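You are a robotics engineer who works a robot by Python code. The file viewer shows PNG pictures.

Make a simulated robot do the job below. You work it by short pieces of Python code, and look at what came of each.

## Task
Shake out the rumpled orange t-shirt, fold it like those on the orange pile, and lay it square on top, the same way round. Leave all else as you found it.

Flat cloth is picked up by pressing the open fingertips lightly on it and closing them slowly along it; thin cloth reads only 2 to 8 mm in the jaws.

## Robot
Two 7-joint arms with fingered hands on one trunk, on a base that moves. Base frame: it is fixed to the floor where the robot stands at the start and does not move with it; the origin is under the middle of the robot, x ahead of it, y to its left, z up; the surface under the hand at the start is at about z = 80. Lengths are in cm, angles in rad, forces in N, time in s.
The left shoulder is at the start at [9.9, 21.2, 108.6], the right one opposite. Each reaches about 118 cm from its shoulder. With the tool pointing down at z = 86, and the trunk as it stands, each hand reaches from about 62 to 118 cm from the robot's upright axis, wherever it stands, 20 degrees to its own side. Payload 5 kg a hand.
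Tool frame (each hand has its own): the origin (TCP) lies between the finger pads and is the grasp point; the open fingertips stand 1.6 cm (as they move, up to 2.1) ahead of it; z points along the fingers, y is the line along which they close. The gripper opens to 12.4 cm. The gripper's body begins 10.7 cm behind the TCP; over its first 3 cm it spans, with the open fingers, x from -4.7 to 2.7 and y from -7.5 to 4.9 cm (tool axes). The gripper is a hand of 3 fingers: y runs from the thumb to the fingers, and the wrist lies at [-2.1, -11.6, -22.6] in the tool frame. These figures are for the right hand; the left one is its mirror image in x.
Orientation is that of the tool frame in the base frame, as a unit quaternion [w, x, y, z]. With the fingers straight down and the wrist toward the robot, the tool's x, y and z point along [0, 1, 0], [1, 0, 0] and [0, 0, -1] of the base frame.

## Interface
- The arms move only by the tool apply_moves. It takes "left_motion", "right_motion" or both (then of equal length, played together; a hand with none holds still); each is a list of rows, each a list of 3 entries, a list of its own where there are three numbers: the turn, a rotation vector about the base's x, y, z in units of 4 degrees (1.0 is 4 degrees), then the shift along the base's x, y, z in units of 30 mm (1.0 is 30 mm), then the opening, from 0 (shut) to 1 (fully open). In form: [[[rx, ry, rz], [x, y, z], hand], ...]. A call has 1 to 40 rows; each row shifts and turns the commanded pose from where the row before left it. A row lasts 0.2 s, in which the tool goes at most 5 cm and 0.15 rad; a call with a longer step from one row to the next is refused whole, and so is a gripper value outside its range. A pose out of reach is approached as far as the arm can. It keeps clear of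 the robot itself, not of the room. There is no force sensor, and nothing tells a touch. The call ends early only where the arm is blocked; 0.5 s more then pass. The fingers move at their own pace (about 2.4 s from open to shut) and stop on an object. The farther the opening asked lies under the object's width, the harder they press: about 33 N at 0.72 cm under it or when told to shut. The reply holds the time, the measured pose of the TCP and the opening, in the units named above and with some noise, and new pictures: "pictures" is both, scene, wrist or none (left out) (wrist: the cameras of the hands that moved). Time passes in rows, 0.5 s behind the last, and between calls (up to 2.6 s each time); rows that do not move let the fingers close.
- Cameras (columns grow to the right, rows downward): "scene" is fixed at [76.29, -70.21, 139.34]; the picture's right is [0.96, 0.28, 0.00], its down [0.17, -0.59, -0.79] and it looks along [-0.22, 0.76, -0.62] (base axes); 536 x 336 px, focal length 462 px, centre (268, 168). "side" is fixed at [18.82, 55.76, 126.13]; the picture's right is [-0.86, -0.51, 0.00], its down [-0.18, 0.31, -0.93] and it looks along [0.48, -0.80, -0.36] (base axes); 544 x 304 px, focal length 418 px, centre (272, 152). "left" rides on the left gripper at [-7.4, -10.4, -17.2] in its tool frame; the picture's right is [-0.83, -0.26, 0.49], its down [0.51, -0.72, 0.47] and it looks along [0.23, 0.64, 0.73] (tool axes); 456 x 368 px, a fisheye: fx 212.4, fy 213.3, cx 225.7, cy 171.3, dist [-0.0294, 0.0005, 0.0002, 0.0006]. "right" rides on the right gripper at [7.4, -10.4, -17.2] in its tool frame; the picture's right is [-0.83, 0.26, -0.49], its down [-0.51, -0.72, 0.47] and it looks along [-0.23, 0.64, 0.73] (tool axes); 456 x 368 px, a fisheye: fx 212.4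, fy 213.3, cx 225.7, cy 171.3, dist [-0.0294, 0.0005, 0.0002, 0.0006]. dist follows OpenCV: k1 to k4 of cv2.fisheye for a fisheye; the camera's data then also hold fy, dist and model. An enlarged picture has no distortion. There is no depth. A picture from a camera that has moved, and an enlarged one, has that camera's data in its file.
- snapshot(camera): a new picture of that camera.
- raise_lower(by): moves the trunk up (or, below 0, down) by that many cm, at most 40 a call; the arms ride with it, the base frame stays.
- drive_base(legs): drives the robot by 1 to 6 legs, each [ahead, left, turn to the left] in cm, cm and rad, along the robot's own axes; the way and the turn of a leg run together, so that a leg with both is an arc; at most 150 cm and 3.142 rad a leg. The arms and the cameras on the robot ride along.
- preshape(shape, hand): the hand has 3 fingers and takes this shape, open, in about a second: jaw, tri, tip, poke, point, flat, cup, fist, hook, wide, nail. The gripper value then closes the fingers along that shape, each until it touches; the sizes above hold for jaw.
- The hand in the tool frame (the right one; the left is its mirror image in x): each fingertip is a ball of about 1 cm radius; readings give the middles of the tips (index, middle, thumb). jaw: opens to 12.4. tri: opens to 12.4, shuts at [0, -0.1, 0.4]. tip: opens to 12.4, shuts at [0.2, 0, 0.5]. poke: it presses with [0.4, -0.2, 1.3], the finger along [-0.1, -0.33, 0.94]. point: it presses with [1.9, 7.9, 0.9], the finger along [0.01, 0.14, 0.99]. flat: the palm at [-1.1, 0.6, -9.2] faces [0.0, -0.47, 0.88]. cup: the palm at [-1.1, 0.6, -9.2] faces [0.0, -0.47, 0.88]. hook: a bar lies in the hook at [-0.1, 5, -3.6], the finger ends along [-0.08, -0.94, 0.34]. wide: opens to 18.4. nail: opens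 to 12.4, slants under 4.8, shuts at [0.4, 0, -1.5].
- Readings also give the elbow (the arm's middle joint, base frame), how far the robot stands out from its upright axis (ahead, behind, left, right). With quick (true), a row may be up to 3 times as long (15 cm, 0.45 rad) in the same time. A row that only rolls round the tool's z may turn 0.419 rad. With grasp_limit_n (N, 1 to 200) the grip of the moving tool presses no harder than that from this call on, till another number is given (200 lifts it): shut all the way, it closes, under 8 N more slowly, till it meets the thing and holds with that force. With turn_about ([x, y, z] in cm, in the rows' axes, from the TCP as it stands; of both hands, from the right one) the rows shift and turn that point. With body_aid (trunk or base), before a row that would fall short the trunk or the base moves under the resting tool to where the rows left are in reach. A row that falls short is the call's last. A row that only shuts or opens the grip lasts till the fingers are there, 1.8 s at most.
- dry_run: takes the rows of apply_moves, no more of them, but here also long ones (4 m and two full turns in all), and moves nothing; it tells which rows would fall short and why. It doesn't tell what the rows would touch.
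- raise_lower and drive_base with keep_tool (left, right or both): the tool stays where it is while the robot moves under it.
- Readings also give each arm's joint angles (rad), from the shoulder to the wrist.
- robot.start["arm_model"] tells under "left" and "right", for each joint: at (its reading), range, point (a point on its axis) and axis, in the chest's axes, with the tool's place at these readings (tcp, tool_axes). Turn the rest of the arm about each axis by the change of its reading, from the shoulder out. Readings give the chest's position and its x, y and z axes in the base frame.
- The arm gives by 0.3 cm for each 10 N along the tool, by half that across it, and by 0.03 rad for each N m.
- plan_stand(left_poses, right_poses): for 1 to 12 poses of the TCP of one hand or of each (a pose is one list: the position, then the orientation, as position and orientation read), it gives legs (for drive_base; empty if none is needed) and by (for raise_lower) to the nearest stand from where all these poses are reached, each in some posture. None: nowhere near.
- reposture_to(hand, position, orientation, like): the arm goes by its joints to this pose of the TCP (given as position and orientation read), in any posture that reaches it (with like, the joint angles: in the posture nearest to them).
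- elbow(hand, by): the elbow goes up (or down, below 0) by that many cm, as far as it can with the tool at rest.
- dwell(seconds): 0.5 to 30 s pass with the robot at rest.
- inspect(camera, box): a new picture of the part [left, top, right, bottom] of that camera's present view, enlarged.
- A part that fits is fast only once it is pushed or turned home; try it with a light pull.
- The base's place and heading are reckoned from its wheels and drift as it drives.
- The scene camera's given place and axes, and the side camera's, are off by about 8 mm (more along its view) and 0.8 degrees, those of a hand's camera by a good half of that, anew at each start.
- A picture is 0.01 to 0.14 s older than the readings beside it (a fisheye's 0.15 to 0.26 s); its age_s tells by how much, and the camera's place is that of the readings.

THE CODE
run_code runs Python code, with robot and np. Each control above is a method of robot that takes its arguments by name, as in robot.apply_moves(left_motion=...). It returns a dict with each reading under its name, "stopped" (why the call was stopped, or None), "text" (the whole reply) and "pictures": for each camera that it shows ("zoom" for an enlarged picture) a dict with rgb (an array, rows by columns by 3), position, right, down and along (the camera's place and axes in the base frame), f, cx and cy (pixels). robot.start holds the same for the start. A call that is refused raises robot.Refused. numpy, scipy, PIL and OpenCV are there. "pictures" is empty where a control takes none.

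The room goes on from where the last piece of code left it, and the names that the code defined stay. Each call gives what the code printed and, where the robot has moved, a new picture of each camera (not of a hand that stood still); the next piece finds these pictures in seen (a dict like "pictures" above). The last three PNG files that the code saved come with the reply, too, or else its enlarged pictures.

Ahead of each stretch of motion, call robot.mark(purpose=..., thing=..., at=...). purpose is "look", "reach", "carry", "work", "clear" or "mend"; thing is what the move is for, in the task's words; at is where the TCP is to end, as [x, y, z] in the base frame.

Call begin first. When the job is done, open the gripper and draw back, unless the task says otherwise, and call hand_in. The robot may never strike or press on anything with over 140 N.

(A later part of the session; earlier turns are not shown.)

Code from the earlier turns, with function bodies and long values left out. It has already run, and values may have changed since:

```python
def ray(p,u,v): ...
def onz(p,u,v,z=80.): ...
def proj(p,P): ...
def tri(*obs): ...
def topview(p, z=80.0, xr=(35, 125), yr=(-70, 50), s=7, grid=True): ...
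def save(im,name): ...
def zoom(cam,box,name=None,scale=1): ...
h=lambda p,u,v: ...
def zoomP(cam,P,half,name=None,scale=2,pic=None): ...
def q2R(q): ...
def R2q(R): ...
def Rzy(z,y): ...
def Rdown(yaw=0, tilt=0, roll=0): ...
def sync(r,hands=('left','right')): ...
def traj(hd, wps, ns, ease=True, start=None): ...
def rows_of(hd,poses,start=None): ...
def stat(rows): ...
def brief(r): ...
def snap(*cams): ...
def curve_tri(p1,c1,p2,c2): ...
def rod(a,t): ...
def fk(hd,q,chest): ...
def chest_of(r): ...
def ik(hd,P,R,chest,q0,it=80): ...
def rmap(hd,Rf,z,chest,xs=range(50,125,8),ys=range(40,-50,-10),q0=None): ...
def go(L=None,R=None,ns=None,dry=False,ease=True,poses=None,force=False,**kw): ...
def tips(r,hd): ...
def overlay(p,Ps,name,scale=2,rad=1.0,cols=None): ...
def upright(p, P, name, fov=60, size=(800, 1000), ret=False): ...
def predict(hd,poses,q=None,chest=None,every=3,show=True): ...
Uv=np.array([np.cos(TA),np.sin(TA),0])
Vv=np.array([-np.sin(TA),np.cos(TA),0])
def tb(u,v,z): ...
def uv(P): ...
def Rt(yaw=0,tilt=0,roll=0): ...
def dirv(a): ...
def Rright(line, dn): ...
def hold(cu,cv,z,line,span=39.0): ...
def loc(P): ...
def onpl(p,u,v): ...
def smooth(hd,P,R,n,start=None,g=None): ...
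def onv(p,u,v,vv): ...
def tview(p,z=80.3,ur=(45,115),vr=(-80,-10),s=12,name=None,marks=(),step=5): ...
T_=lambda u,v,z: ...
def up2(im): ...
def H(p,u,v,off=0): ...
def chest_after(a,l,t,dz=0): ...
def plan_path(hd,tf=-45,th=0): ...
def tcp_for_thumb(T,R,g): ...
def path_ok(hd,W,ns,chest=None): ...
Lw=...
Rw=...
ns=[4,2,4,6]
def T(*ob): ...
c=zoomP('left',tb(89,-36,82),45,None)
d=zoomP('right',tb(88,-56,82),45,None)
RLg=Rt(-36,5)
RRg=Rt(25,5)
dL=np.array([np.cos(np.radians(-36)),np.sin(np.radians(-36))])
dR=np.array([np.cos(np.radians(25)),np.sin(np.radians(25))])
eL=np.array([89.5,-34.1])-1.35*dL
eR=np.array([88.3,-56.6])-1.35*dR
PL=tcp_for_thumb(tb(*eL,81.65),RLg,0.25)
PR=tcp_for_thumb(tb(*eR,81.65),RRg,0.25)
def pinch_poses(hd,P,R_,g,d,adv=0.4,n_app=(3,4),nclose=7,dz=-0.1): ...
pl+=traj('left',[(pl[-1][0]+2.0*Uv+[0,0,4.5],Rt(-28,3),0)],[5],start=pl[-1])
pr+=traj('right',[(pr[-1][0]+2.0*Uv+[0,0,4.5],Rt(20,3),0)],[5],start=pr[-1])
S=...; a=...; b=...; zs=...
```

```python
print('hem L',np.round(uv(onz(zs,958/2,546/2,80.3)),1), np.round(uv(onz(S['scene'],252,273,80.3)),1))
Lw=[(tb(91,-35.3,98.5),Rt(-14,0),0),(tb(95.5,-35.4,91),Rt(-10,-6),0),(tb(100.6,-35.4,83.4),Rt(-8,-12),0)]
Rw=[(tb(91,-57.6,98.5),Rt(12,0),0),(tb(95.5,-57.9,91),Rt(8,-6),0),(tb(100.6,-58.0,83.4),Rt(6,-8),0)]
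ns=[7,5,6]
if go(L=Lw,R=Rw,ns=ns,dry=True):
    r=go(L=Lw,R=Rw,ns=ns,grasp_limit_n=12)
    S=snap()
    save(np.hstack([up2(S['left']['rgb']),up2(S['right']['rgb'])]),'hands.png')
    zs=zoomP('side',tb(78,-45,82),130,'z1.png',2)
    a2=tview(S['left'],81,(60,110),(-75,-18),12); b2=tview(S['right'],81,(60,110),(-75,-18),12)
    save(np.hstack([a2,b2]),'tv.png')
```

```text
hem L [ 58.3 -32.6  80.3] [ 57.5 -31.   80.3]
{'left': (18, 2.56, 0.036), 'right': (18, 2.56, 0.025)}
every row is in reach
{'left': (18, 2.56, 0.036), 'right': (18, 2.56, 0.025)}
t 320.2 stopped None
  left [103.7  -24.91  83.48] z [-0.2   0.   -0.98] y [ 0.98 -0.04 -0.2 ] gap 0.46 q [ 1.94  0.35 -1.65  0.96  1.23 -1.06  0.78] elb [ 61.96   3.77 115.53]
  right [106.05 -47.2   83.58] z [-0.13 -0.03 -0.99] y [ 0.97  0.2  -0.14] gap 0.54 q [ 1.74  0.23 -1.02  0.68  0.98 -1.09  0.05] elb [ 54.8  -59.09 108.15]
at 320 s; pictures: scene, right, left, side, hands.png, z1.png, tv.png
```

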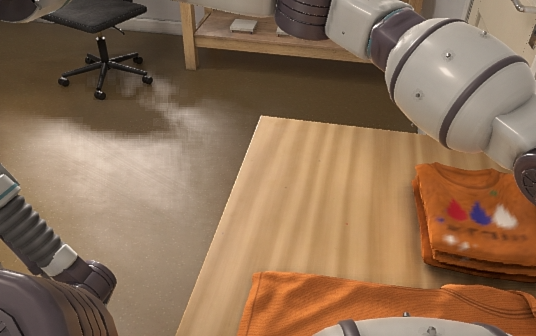

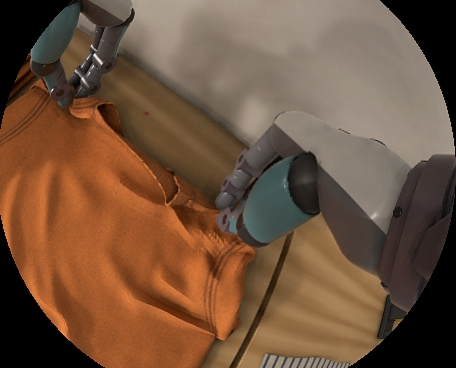

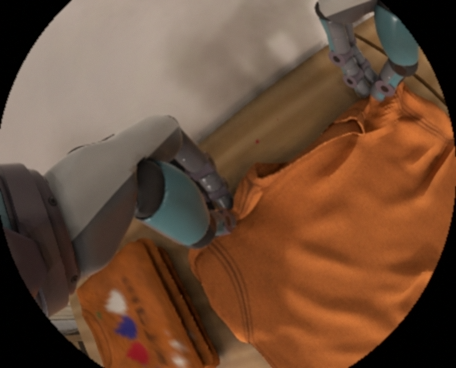

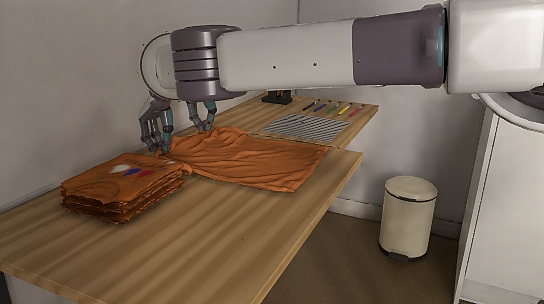

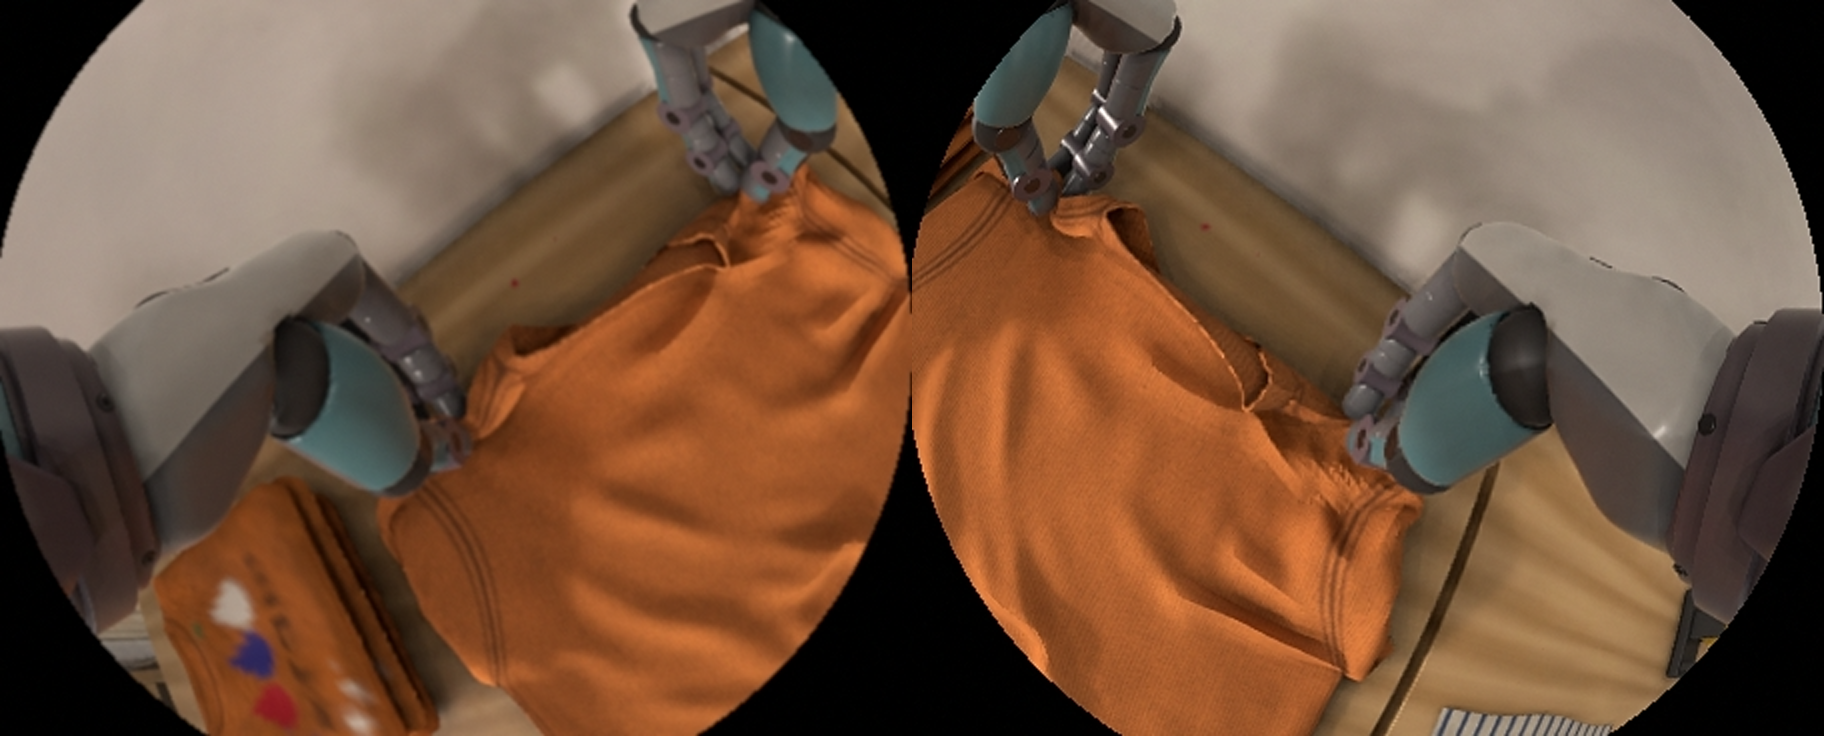

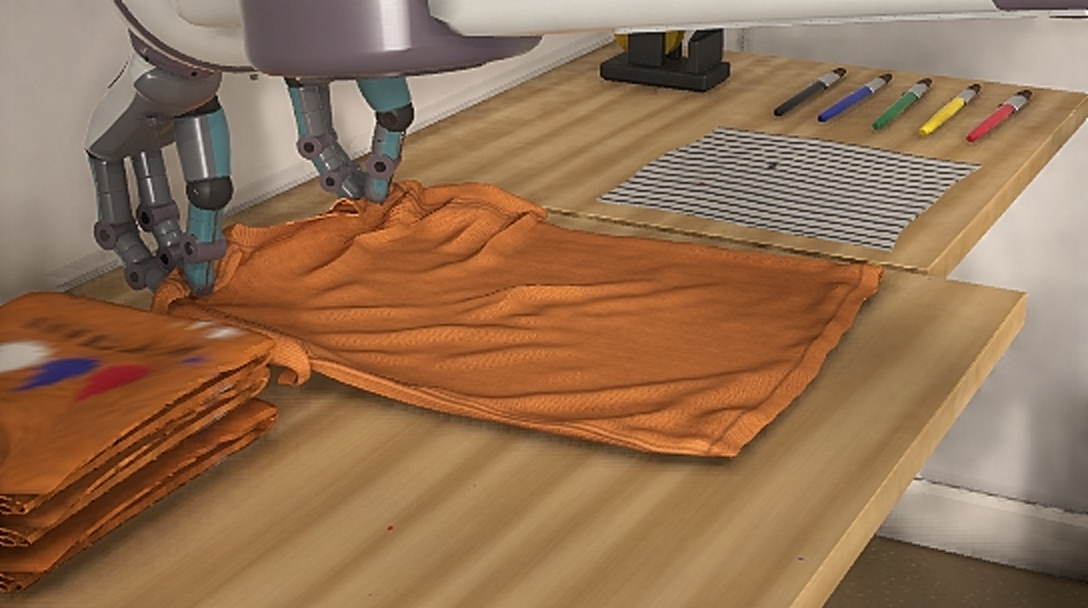

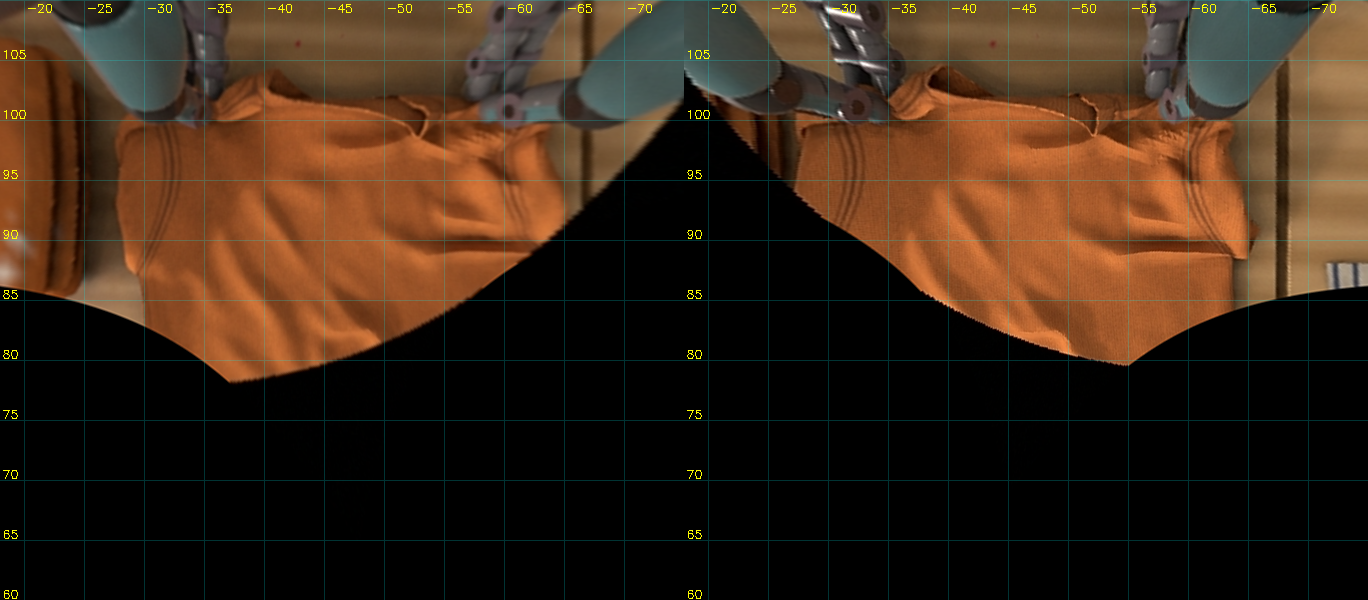

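```python
print('hem',np.round(uv(onz(zs,736/2,457/2,80.3)),1),np.round(uv(onz(zs,882/2,267/2,80.3)),1), np.round(uv(onz(S['scene'],255,273,80.3)),1))
Lw=[(tb(100.6,-36.3,85.3),None,0),(tb(101.0,-37.1,83.2),Rt(-8,-12),0)]
Rw=[(tb(101.2,-59.0,85.3),None,0),(tb(102.2,-59.9,83.2),Rt(6,-6),0)]
ns=[3,4]
if go(L=Lw,R=Rw,ns=ns,dry=True):
    r=go(L=Lw,R=Rw,ns=ns,grasp_limit_n=12)
    S=snap()
    zs=zoomP('side',tb(78,-45,82),130,'z1.png',2)
    a2=tview(S['left'],81,(60,110),(-75,-18),12); b2=tview(S['right'],81,(60,110),(-75,-18),12)
    save(np.hstack([a2,b2]),'tv.png')
```

```text
hem [ 58.6 -32.2  80.3] [ 60.8 -66.7  80.3] [ 58.  -30.9  80.3]
{'left': (7, 0.99, 0.0), 'right': (7, 1.04, 0.009)}
every row is in reach
{'left': (7, 0.99, 0.0), 'right': (7, 1.04, 0.009)}
t 322.2 stopped None
  left [104.15 -26.5   83.25] z [-0.2   0.   -0.98] y [ 0.98 -0.04 -0.2 ] gap 0.46 q [ 1.94  0.3  -1.66  0.9   1.24 -1.05  0.77] elb [ 62.19   1.6  115.7 ]
  right [107.92 -48.99  83.24] z [-0.1  -0.02 -0.99] y [ 0.97  0.21 -0.11] gap 0.54 q [ 1.76  0.19 -0.99  0.56  1.   -1.03 -0.04] elb [ 55.09 -57.86 109.32]
at 322 s; pictures: scene, right, left, side, z1.png, tv.png
```

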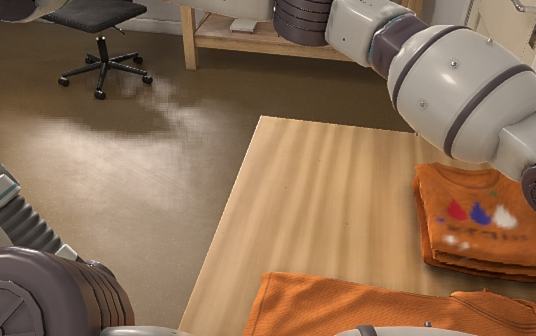

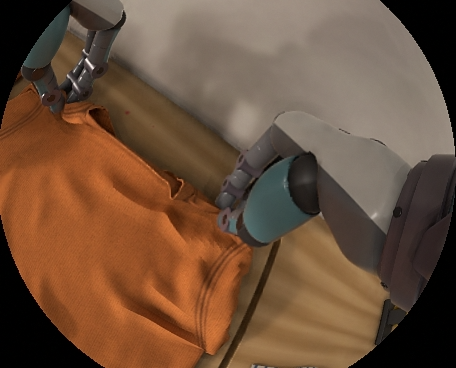

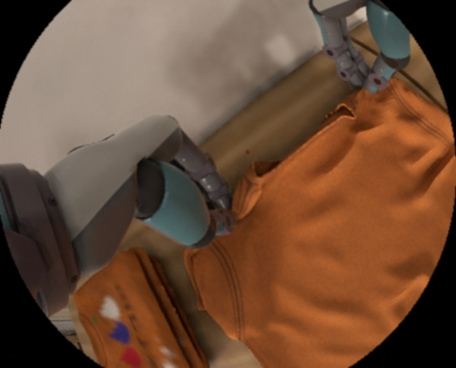

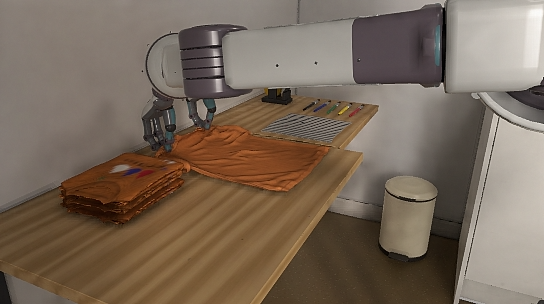

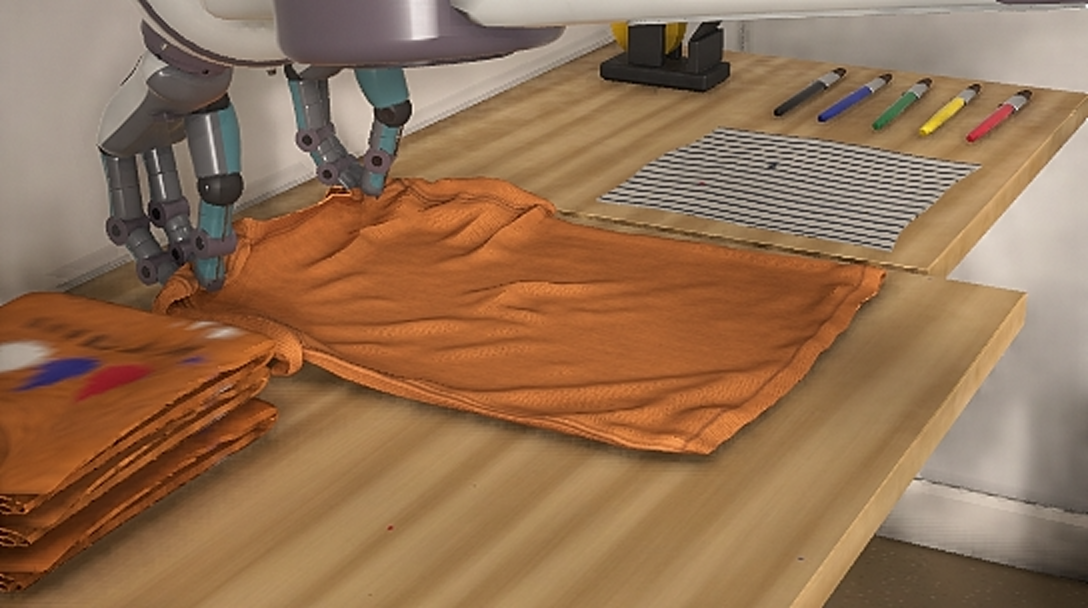

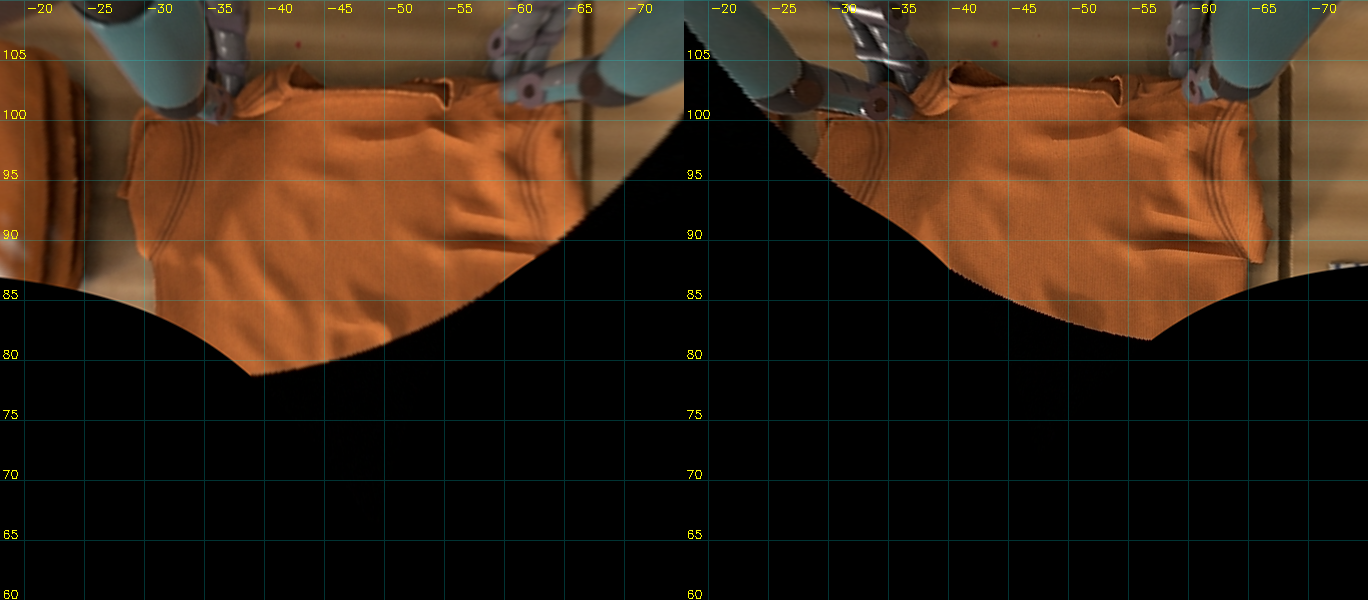

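```python
robot.mark(purpose='reach',thing='left sleeve and left hem corner of the orange t-shirt',at=[float(x) for x in tb(94.5,-31,81.5)])
Lw=[(tb(101.2,-37.1,83.5),None,0.2),(tb(101.2,-37.1,84.0),None,0.24),(tb(100,-36.3,88.5),Rt(-20,-8),0.26),(tb(96,-33.5,90),Rt(-65,-2),0.26),(tb(94.5,-31.5,88.5),Rt(-88,0),0.26)]
Rw=[(tb(102.2,-59.9,83.5),None,0.2),(tb(102.2,-59.9,84.0),None,0.24),(tb(99,-58.5,89),Rt(14,-3),0.26),(tb(76,-44,91),Rt(60,0),0.24),(tb(61.5,-33,88),Rt(88,0),0.24)]
ns=[4,2,4,8,7]
if go(L=Lw,R=Rw,ns=ns,dry=True):
    r=go(L=Lw,R=Rw,ns=ns,grasp_limit_n=12)
    S=snap()
    zs=zoomP('side',tb(78,-45,82),130,'z1.png',2)
    a2=tview(S['left'],80.8,(50,112),(-72,-18),11); b2=tview(S['right'],80.8,(50,112),(-72,-18),11); c2=tview(S['scene'],80.8,(50,112),(-45,-18),11)
    save(np.hstack([a2,b2,c2]),'tv.png')
    save(np.hstack([up2(S['left']['rgb']),up2(S['right']['rgb'])]),'hands.png')
```

```text
{'left': (25, 1.48, 0.099), 'right': (25, 4.11, 0.101)}
every row is in reach
{'left': (25, 1.48, 0.099), 'right': (25, 4.11, 0.101)}
t 328.2 stopped None
  left [ 97.37 -21.76  88.65] z [ 0.   -0.01 -1.  ] y [ 0.14 -0.99  0.01] gap 3.18 q [ 1.83  0.53 -1.33  1.03  1.86 -1.15 -0.96] elb [ 59.25  12.13 112.81]
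  right [ 64.79 -26.5   88.18] z [ 0.01  0.   -1.  ] y [-0.06  1.   -0.  ] gap 3.02 q [ 1.45  0.56 -1.05  1.92  1.47 -1.33 -0.58] elb [ 43.3  -72.96  99.18]
at 328 s; pictures: scene, right, left, side, z1.png, tv.png, hands.png
```

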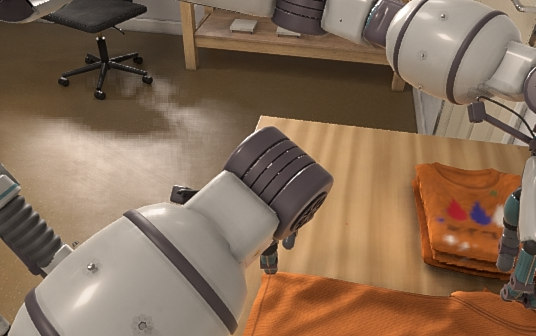

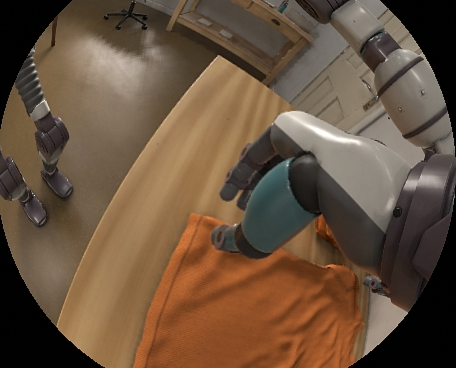

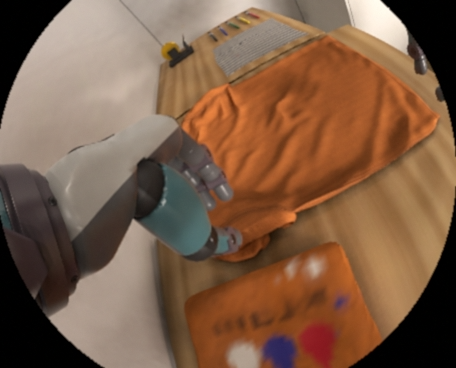

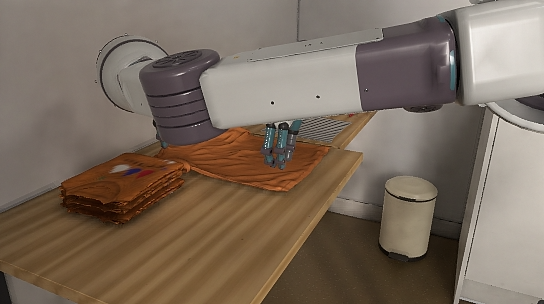

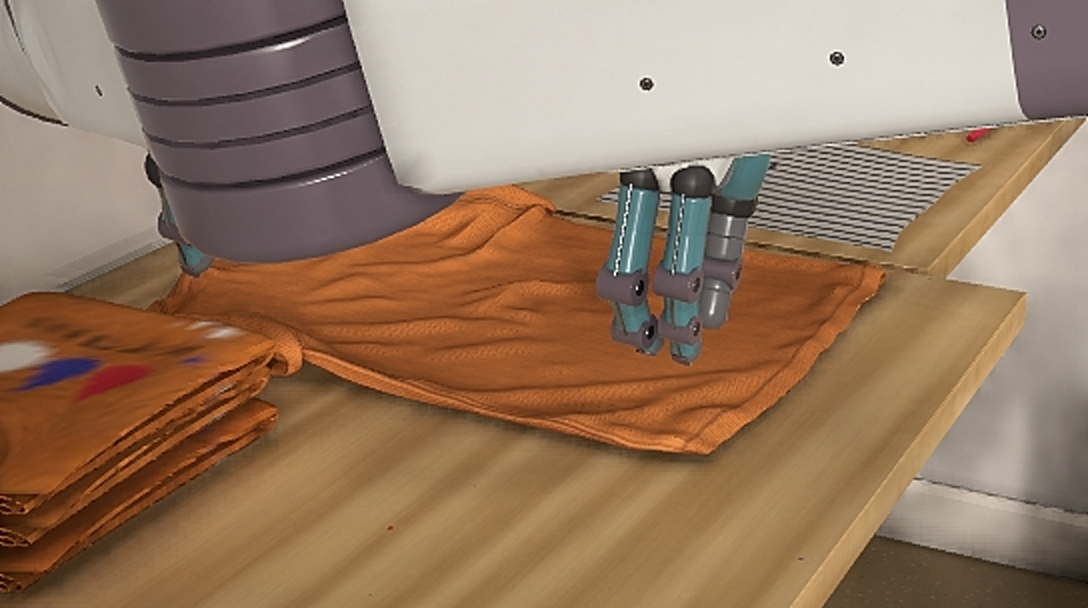

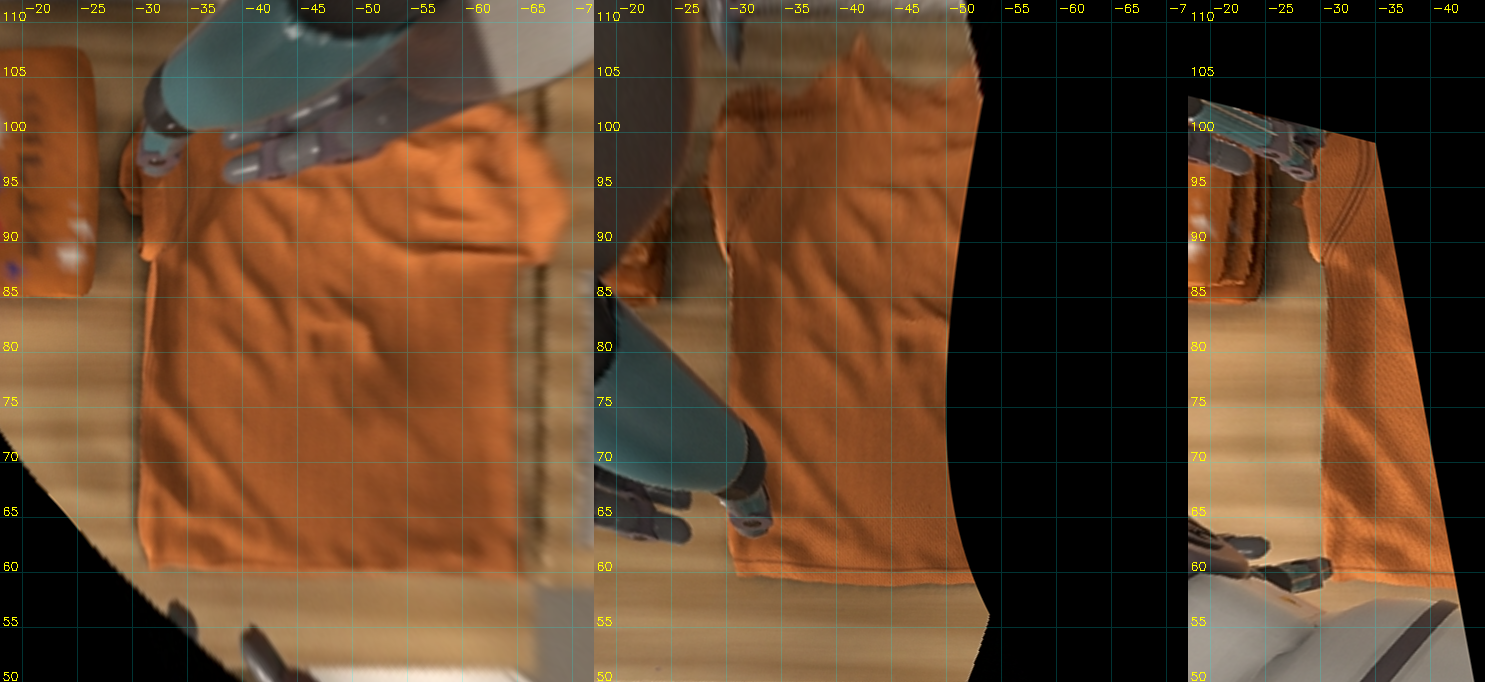

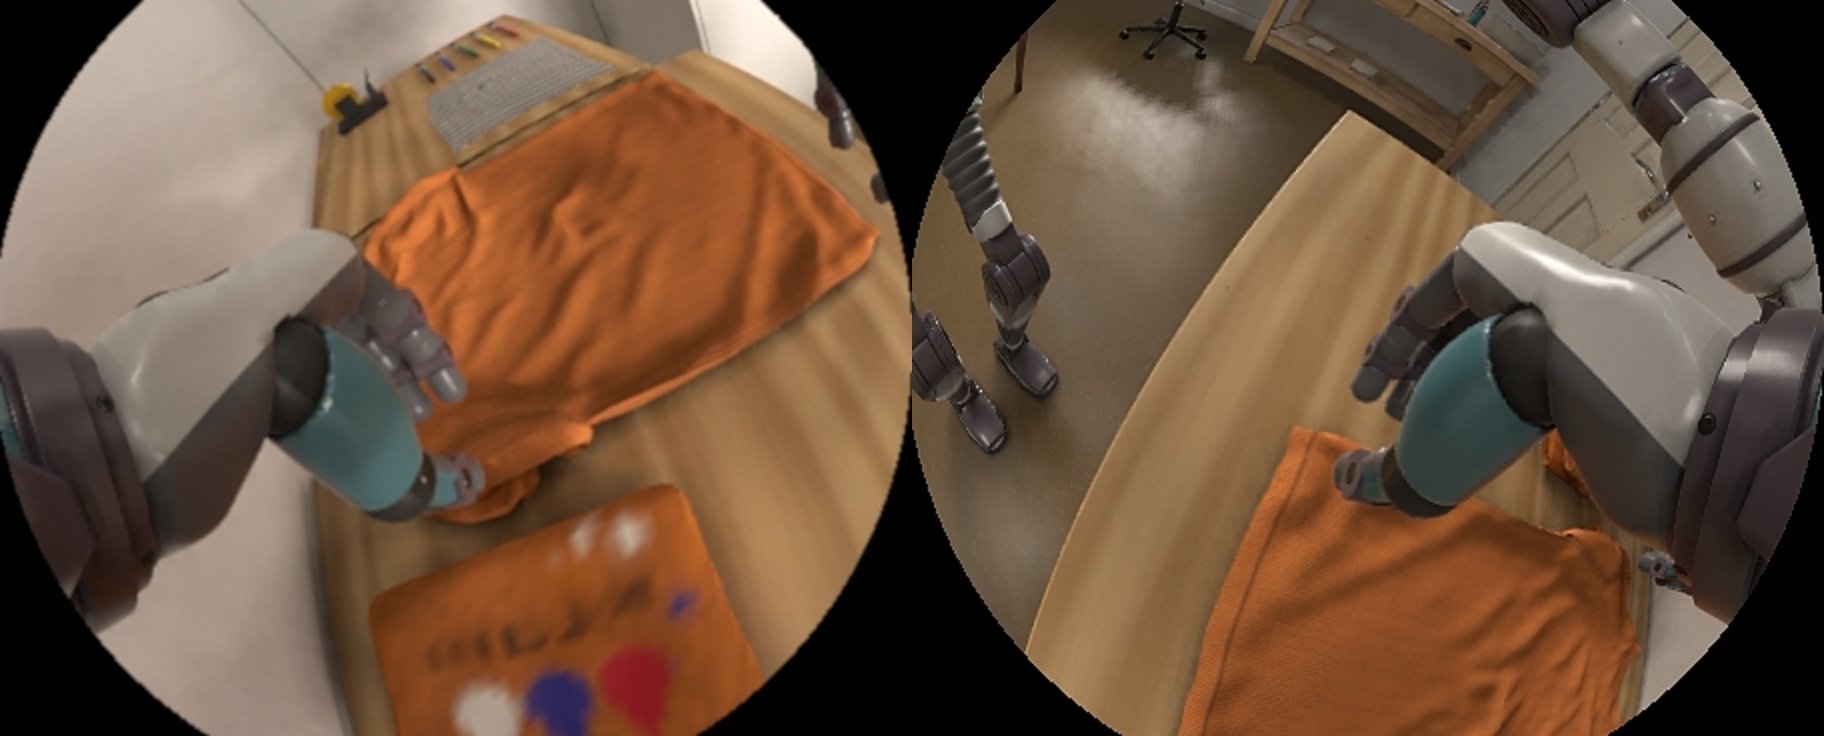

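```python
a=zoomP('left',tb(93,-30,82),55,'z1.png',2)
b=zoomP('right',tb(94,-32,82),28,'z2.png',2)
zc=zoomP('scene',tb(92,-30,82),45,'z3.png',2)
print('corner',T((S['right'],(1292-912)/2,426/2),(S['scene'],264,272)), np.round(uv(onz(S['right'],(1292-912)/2,426/2,80.6)),1))
print(np.round([uv(p) for p in tips(r,'left')],2),np.round([uv(p) for p in tips(r,'right')],2))
```

```text
corner (array([ 59.5, -31.3,  81.3]), [0.05, 0.05]) [ 59.6 -31.   80.6]
[[ 93.77 -34.28  88.19]
 [ 96.22 -34.14  88.11]
 [ 94.49 -28.93  88.2 ]] [[ 61.06 -30.54  87.73]
 [ 63.2  -30.57  87.71]
 [ 61.63 -35.61  87.78]]
at 328 s; pictures: z1.png, z2.png, z3.png
```

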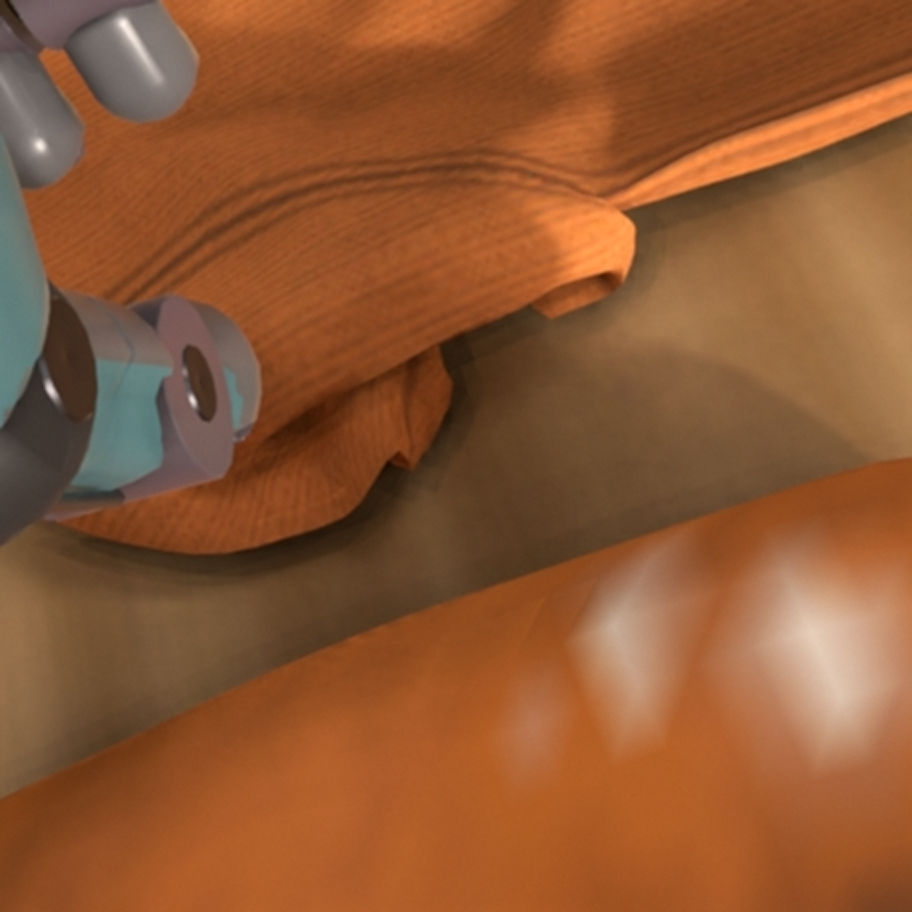

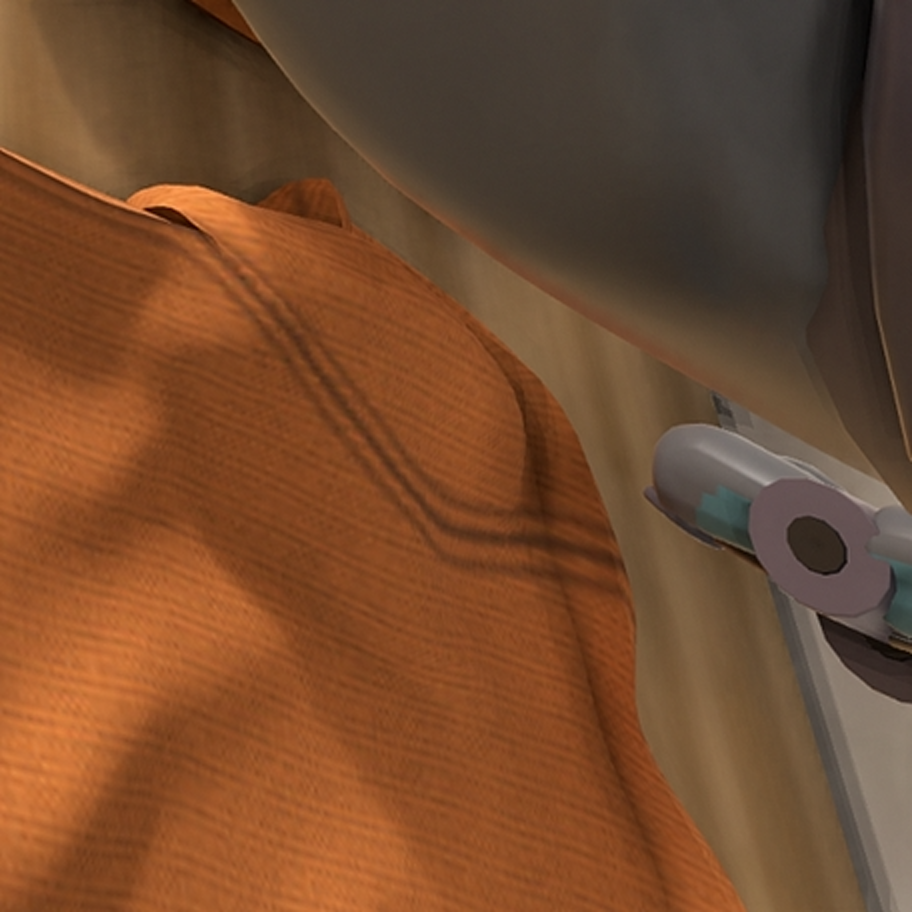

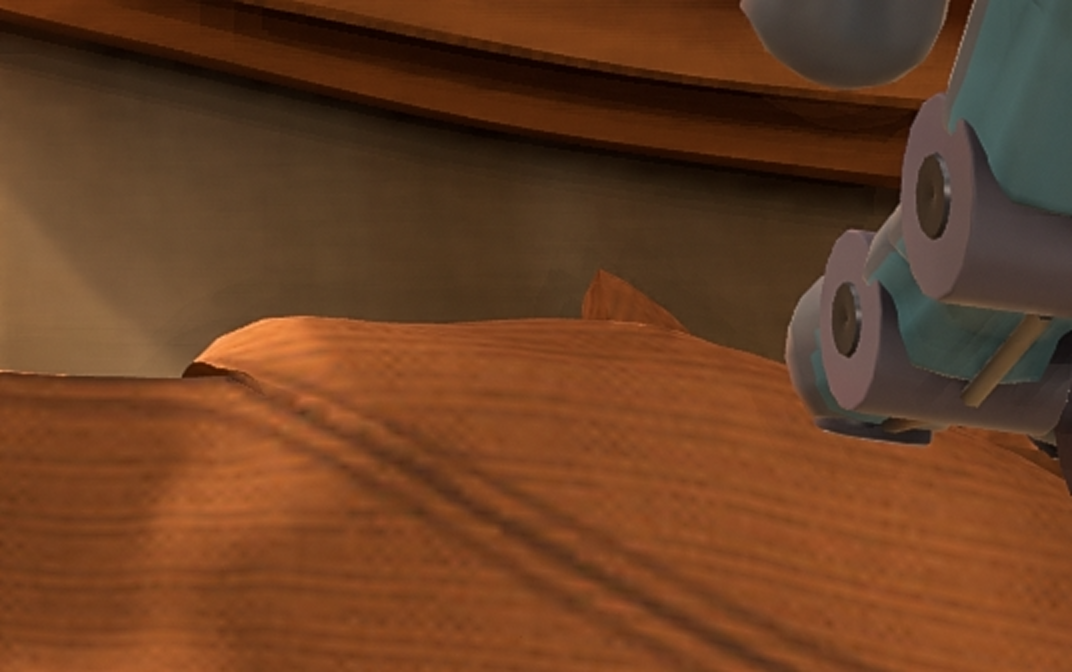

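```python
RLg=Rt(-88,4); RRg=Rt(88,0)
PL=tcp_for_thumb(tb(94.8,-28.6,82.0),RLg,0.23); PR=tb(61.7,-32.2,81.42)
print(np.round(uv(PL),2))
pl=pinch_poses('left',PL,RLg,0.23,(0,-1),adv=0.2,n_app=(2,4)); pr=pinch_poses('right',PR,RRg,0.24,(0,-1),adv=0.0,n_app=(2,4),dz=-0.05)
pl+=traj('left',[(tb(94.8,-33.0,86.8),Rt(-88,0),0)],[5],start=pl[-1]); pr+=traj('right',[(tb(61.7,-33.6,85.0),None,0)],[5],start=pr[-1])
if go(poses={'left':pl,'right':pr},dry=True):
    robot.mark(purpose='work',thing='fold the left side of the orange t-shirt onto its back',at=[float(x) for x in tb(94.8,-43.8,83.6)])
    r=go(poses={'left':pl,'right':pr},grasp_limit_n=12)
    S=snap()
    a=zoomP('left',tb(92,-32,84),75,None); b=zoomP('right',tb(62,-34,83),65,None)
    save(np.hstack([up2(a['rgb']),up2(b['rgb'])]),'hands.png')
    zs=zoomP('side',tb(78,-38,82),110,'z1.png',2)
```

```text
[ 94.89 -31.04  82.52]
{'left': (21, 1.53, 0.035), 'right': (21, 1.87, 0.0)}
every row is in reach
{'left': (21, 1.53, 0.035), 'right': (21, 1.87, 0.0)}
t 333.4 stopped None
  left [ 97.58 -23.16  87.05] z [-0.   -0.01 -1.  ] y [ 0.13 -0.99  0.01] gap 0.82 q [ 1.82  0.49 -1.35  0.99  1.86 -1.13 -0.98] elb [ 59.24  10.44 111.88]
  right [ 64.86 -26.83  85.04] z [ 0.  0. -1.] y [-0.06  1.    0.  ] gap 0.63 q [ 1.41  0.57 -1.06  1.9   1.45 -1.3  -0.62] elb [ 42.56 -73.1   98.09]
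at 334 s; pictures: scene, right, left, side, hands.png, z1.png
```

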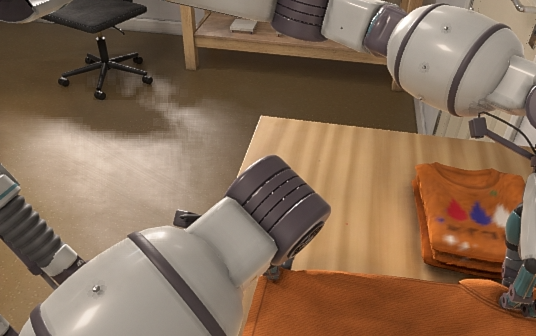

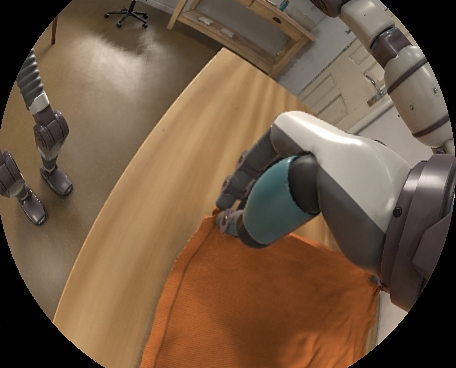

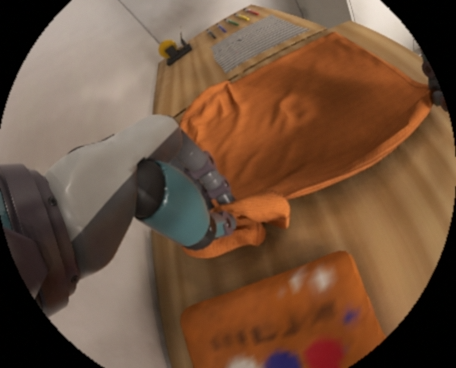

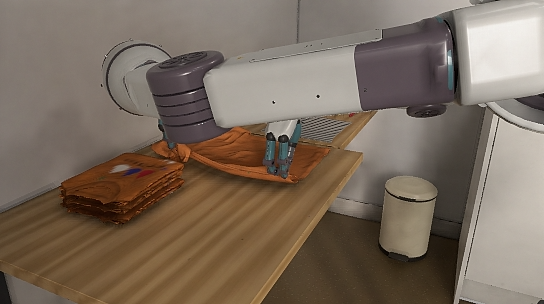

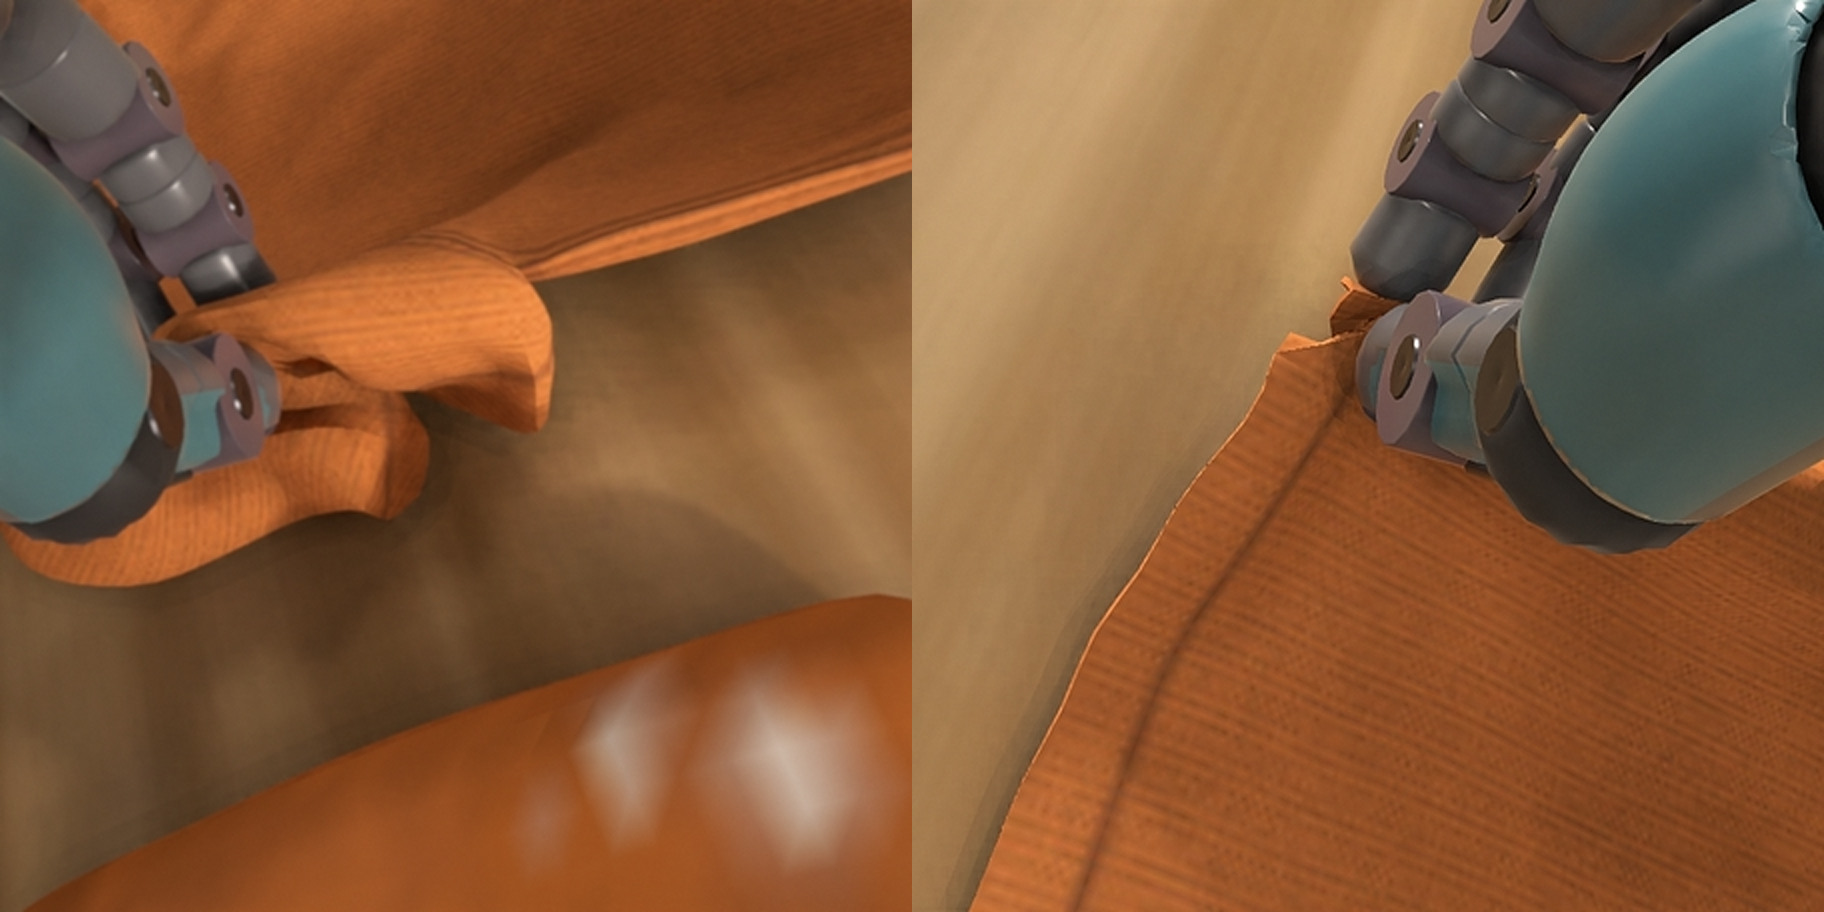

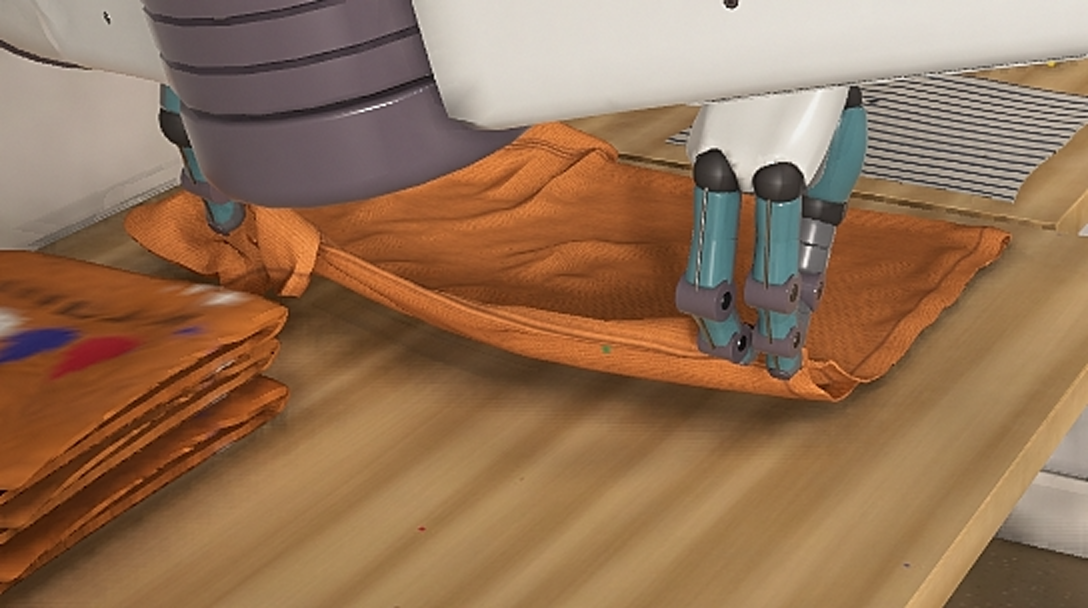

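```python
Lw=[(tb(95.1,-37.8,88.8),None,0),(tb(95.1,-42.3,85.6),None,0)]
Rw=[(tb(61.4,-37.6,86.3),None,0),(tb(61.4,-41.2,84.3),None,0)]
r=go(L=Lw,R=Rw,ns=[5,5],grasp_limit_n=12)
S=snap()
zs=zoomP('side',tb(80,-42,82),110,'z1.png',2)
a2=tview(S['left'],81,(50,112),(-70,-25),11); b2=tview(S['right'],81,(50,112),(-70,-25),11); c2=tview(S['scene'],81,(50,112),(-45,-25),11)
save(np.hstack([a2,b2,c2]),'tv.png')
```

```text
{'left': (10, 1.46, 0.0), 'right': (10, 1.1, 0.0)}
t 336.0 stopped None
  left [ 98.79 -32.24  85.67] z [ 0.   -0.01 -1.  ] y [ 0.13 -0.99  0.01] gap 0.82 q [ 1.83  0.32 -1.37  0.84  1.84 -1.09 -0.96] elb [ 61.7    1.91 111.67]
  right [ 65.36 -34.54  84.37] z [ 0.  0. -1.] y [-0.06  1.    0.  ] gap 0.61 q [ 1.38  0.69 -1.01  1.9   1.53 -1.3  -0.75] elb [ 38.79 -77.74  99.21]
at 336 s; pictures: scene, right, left, side, z1.png, tv.png
```

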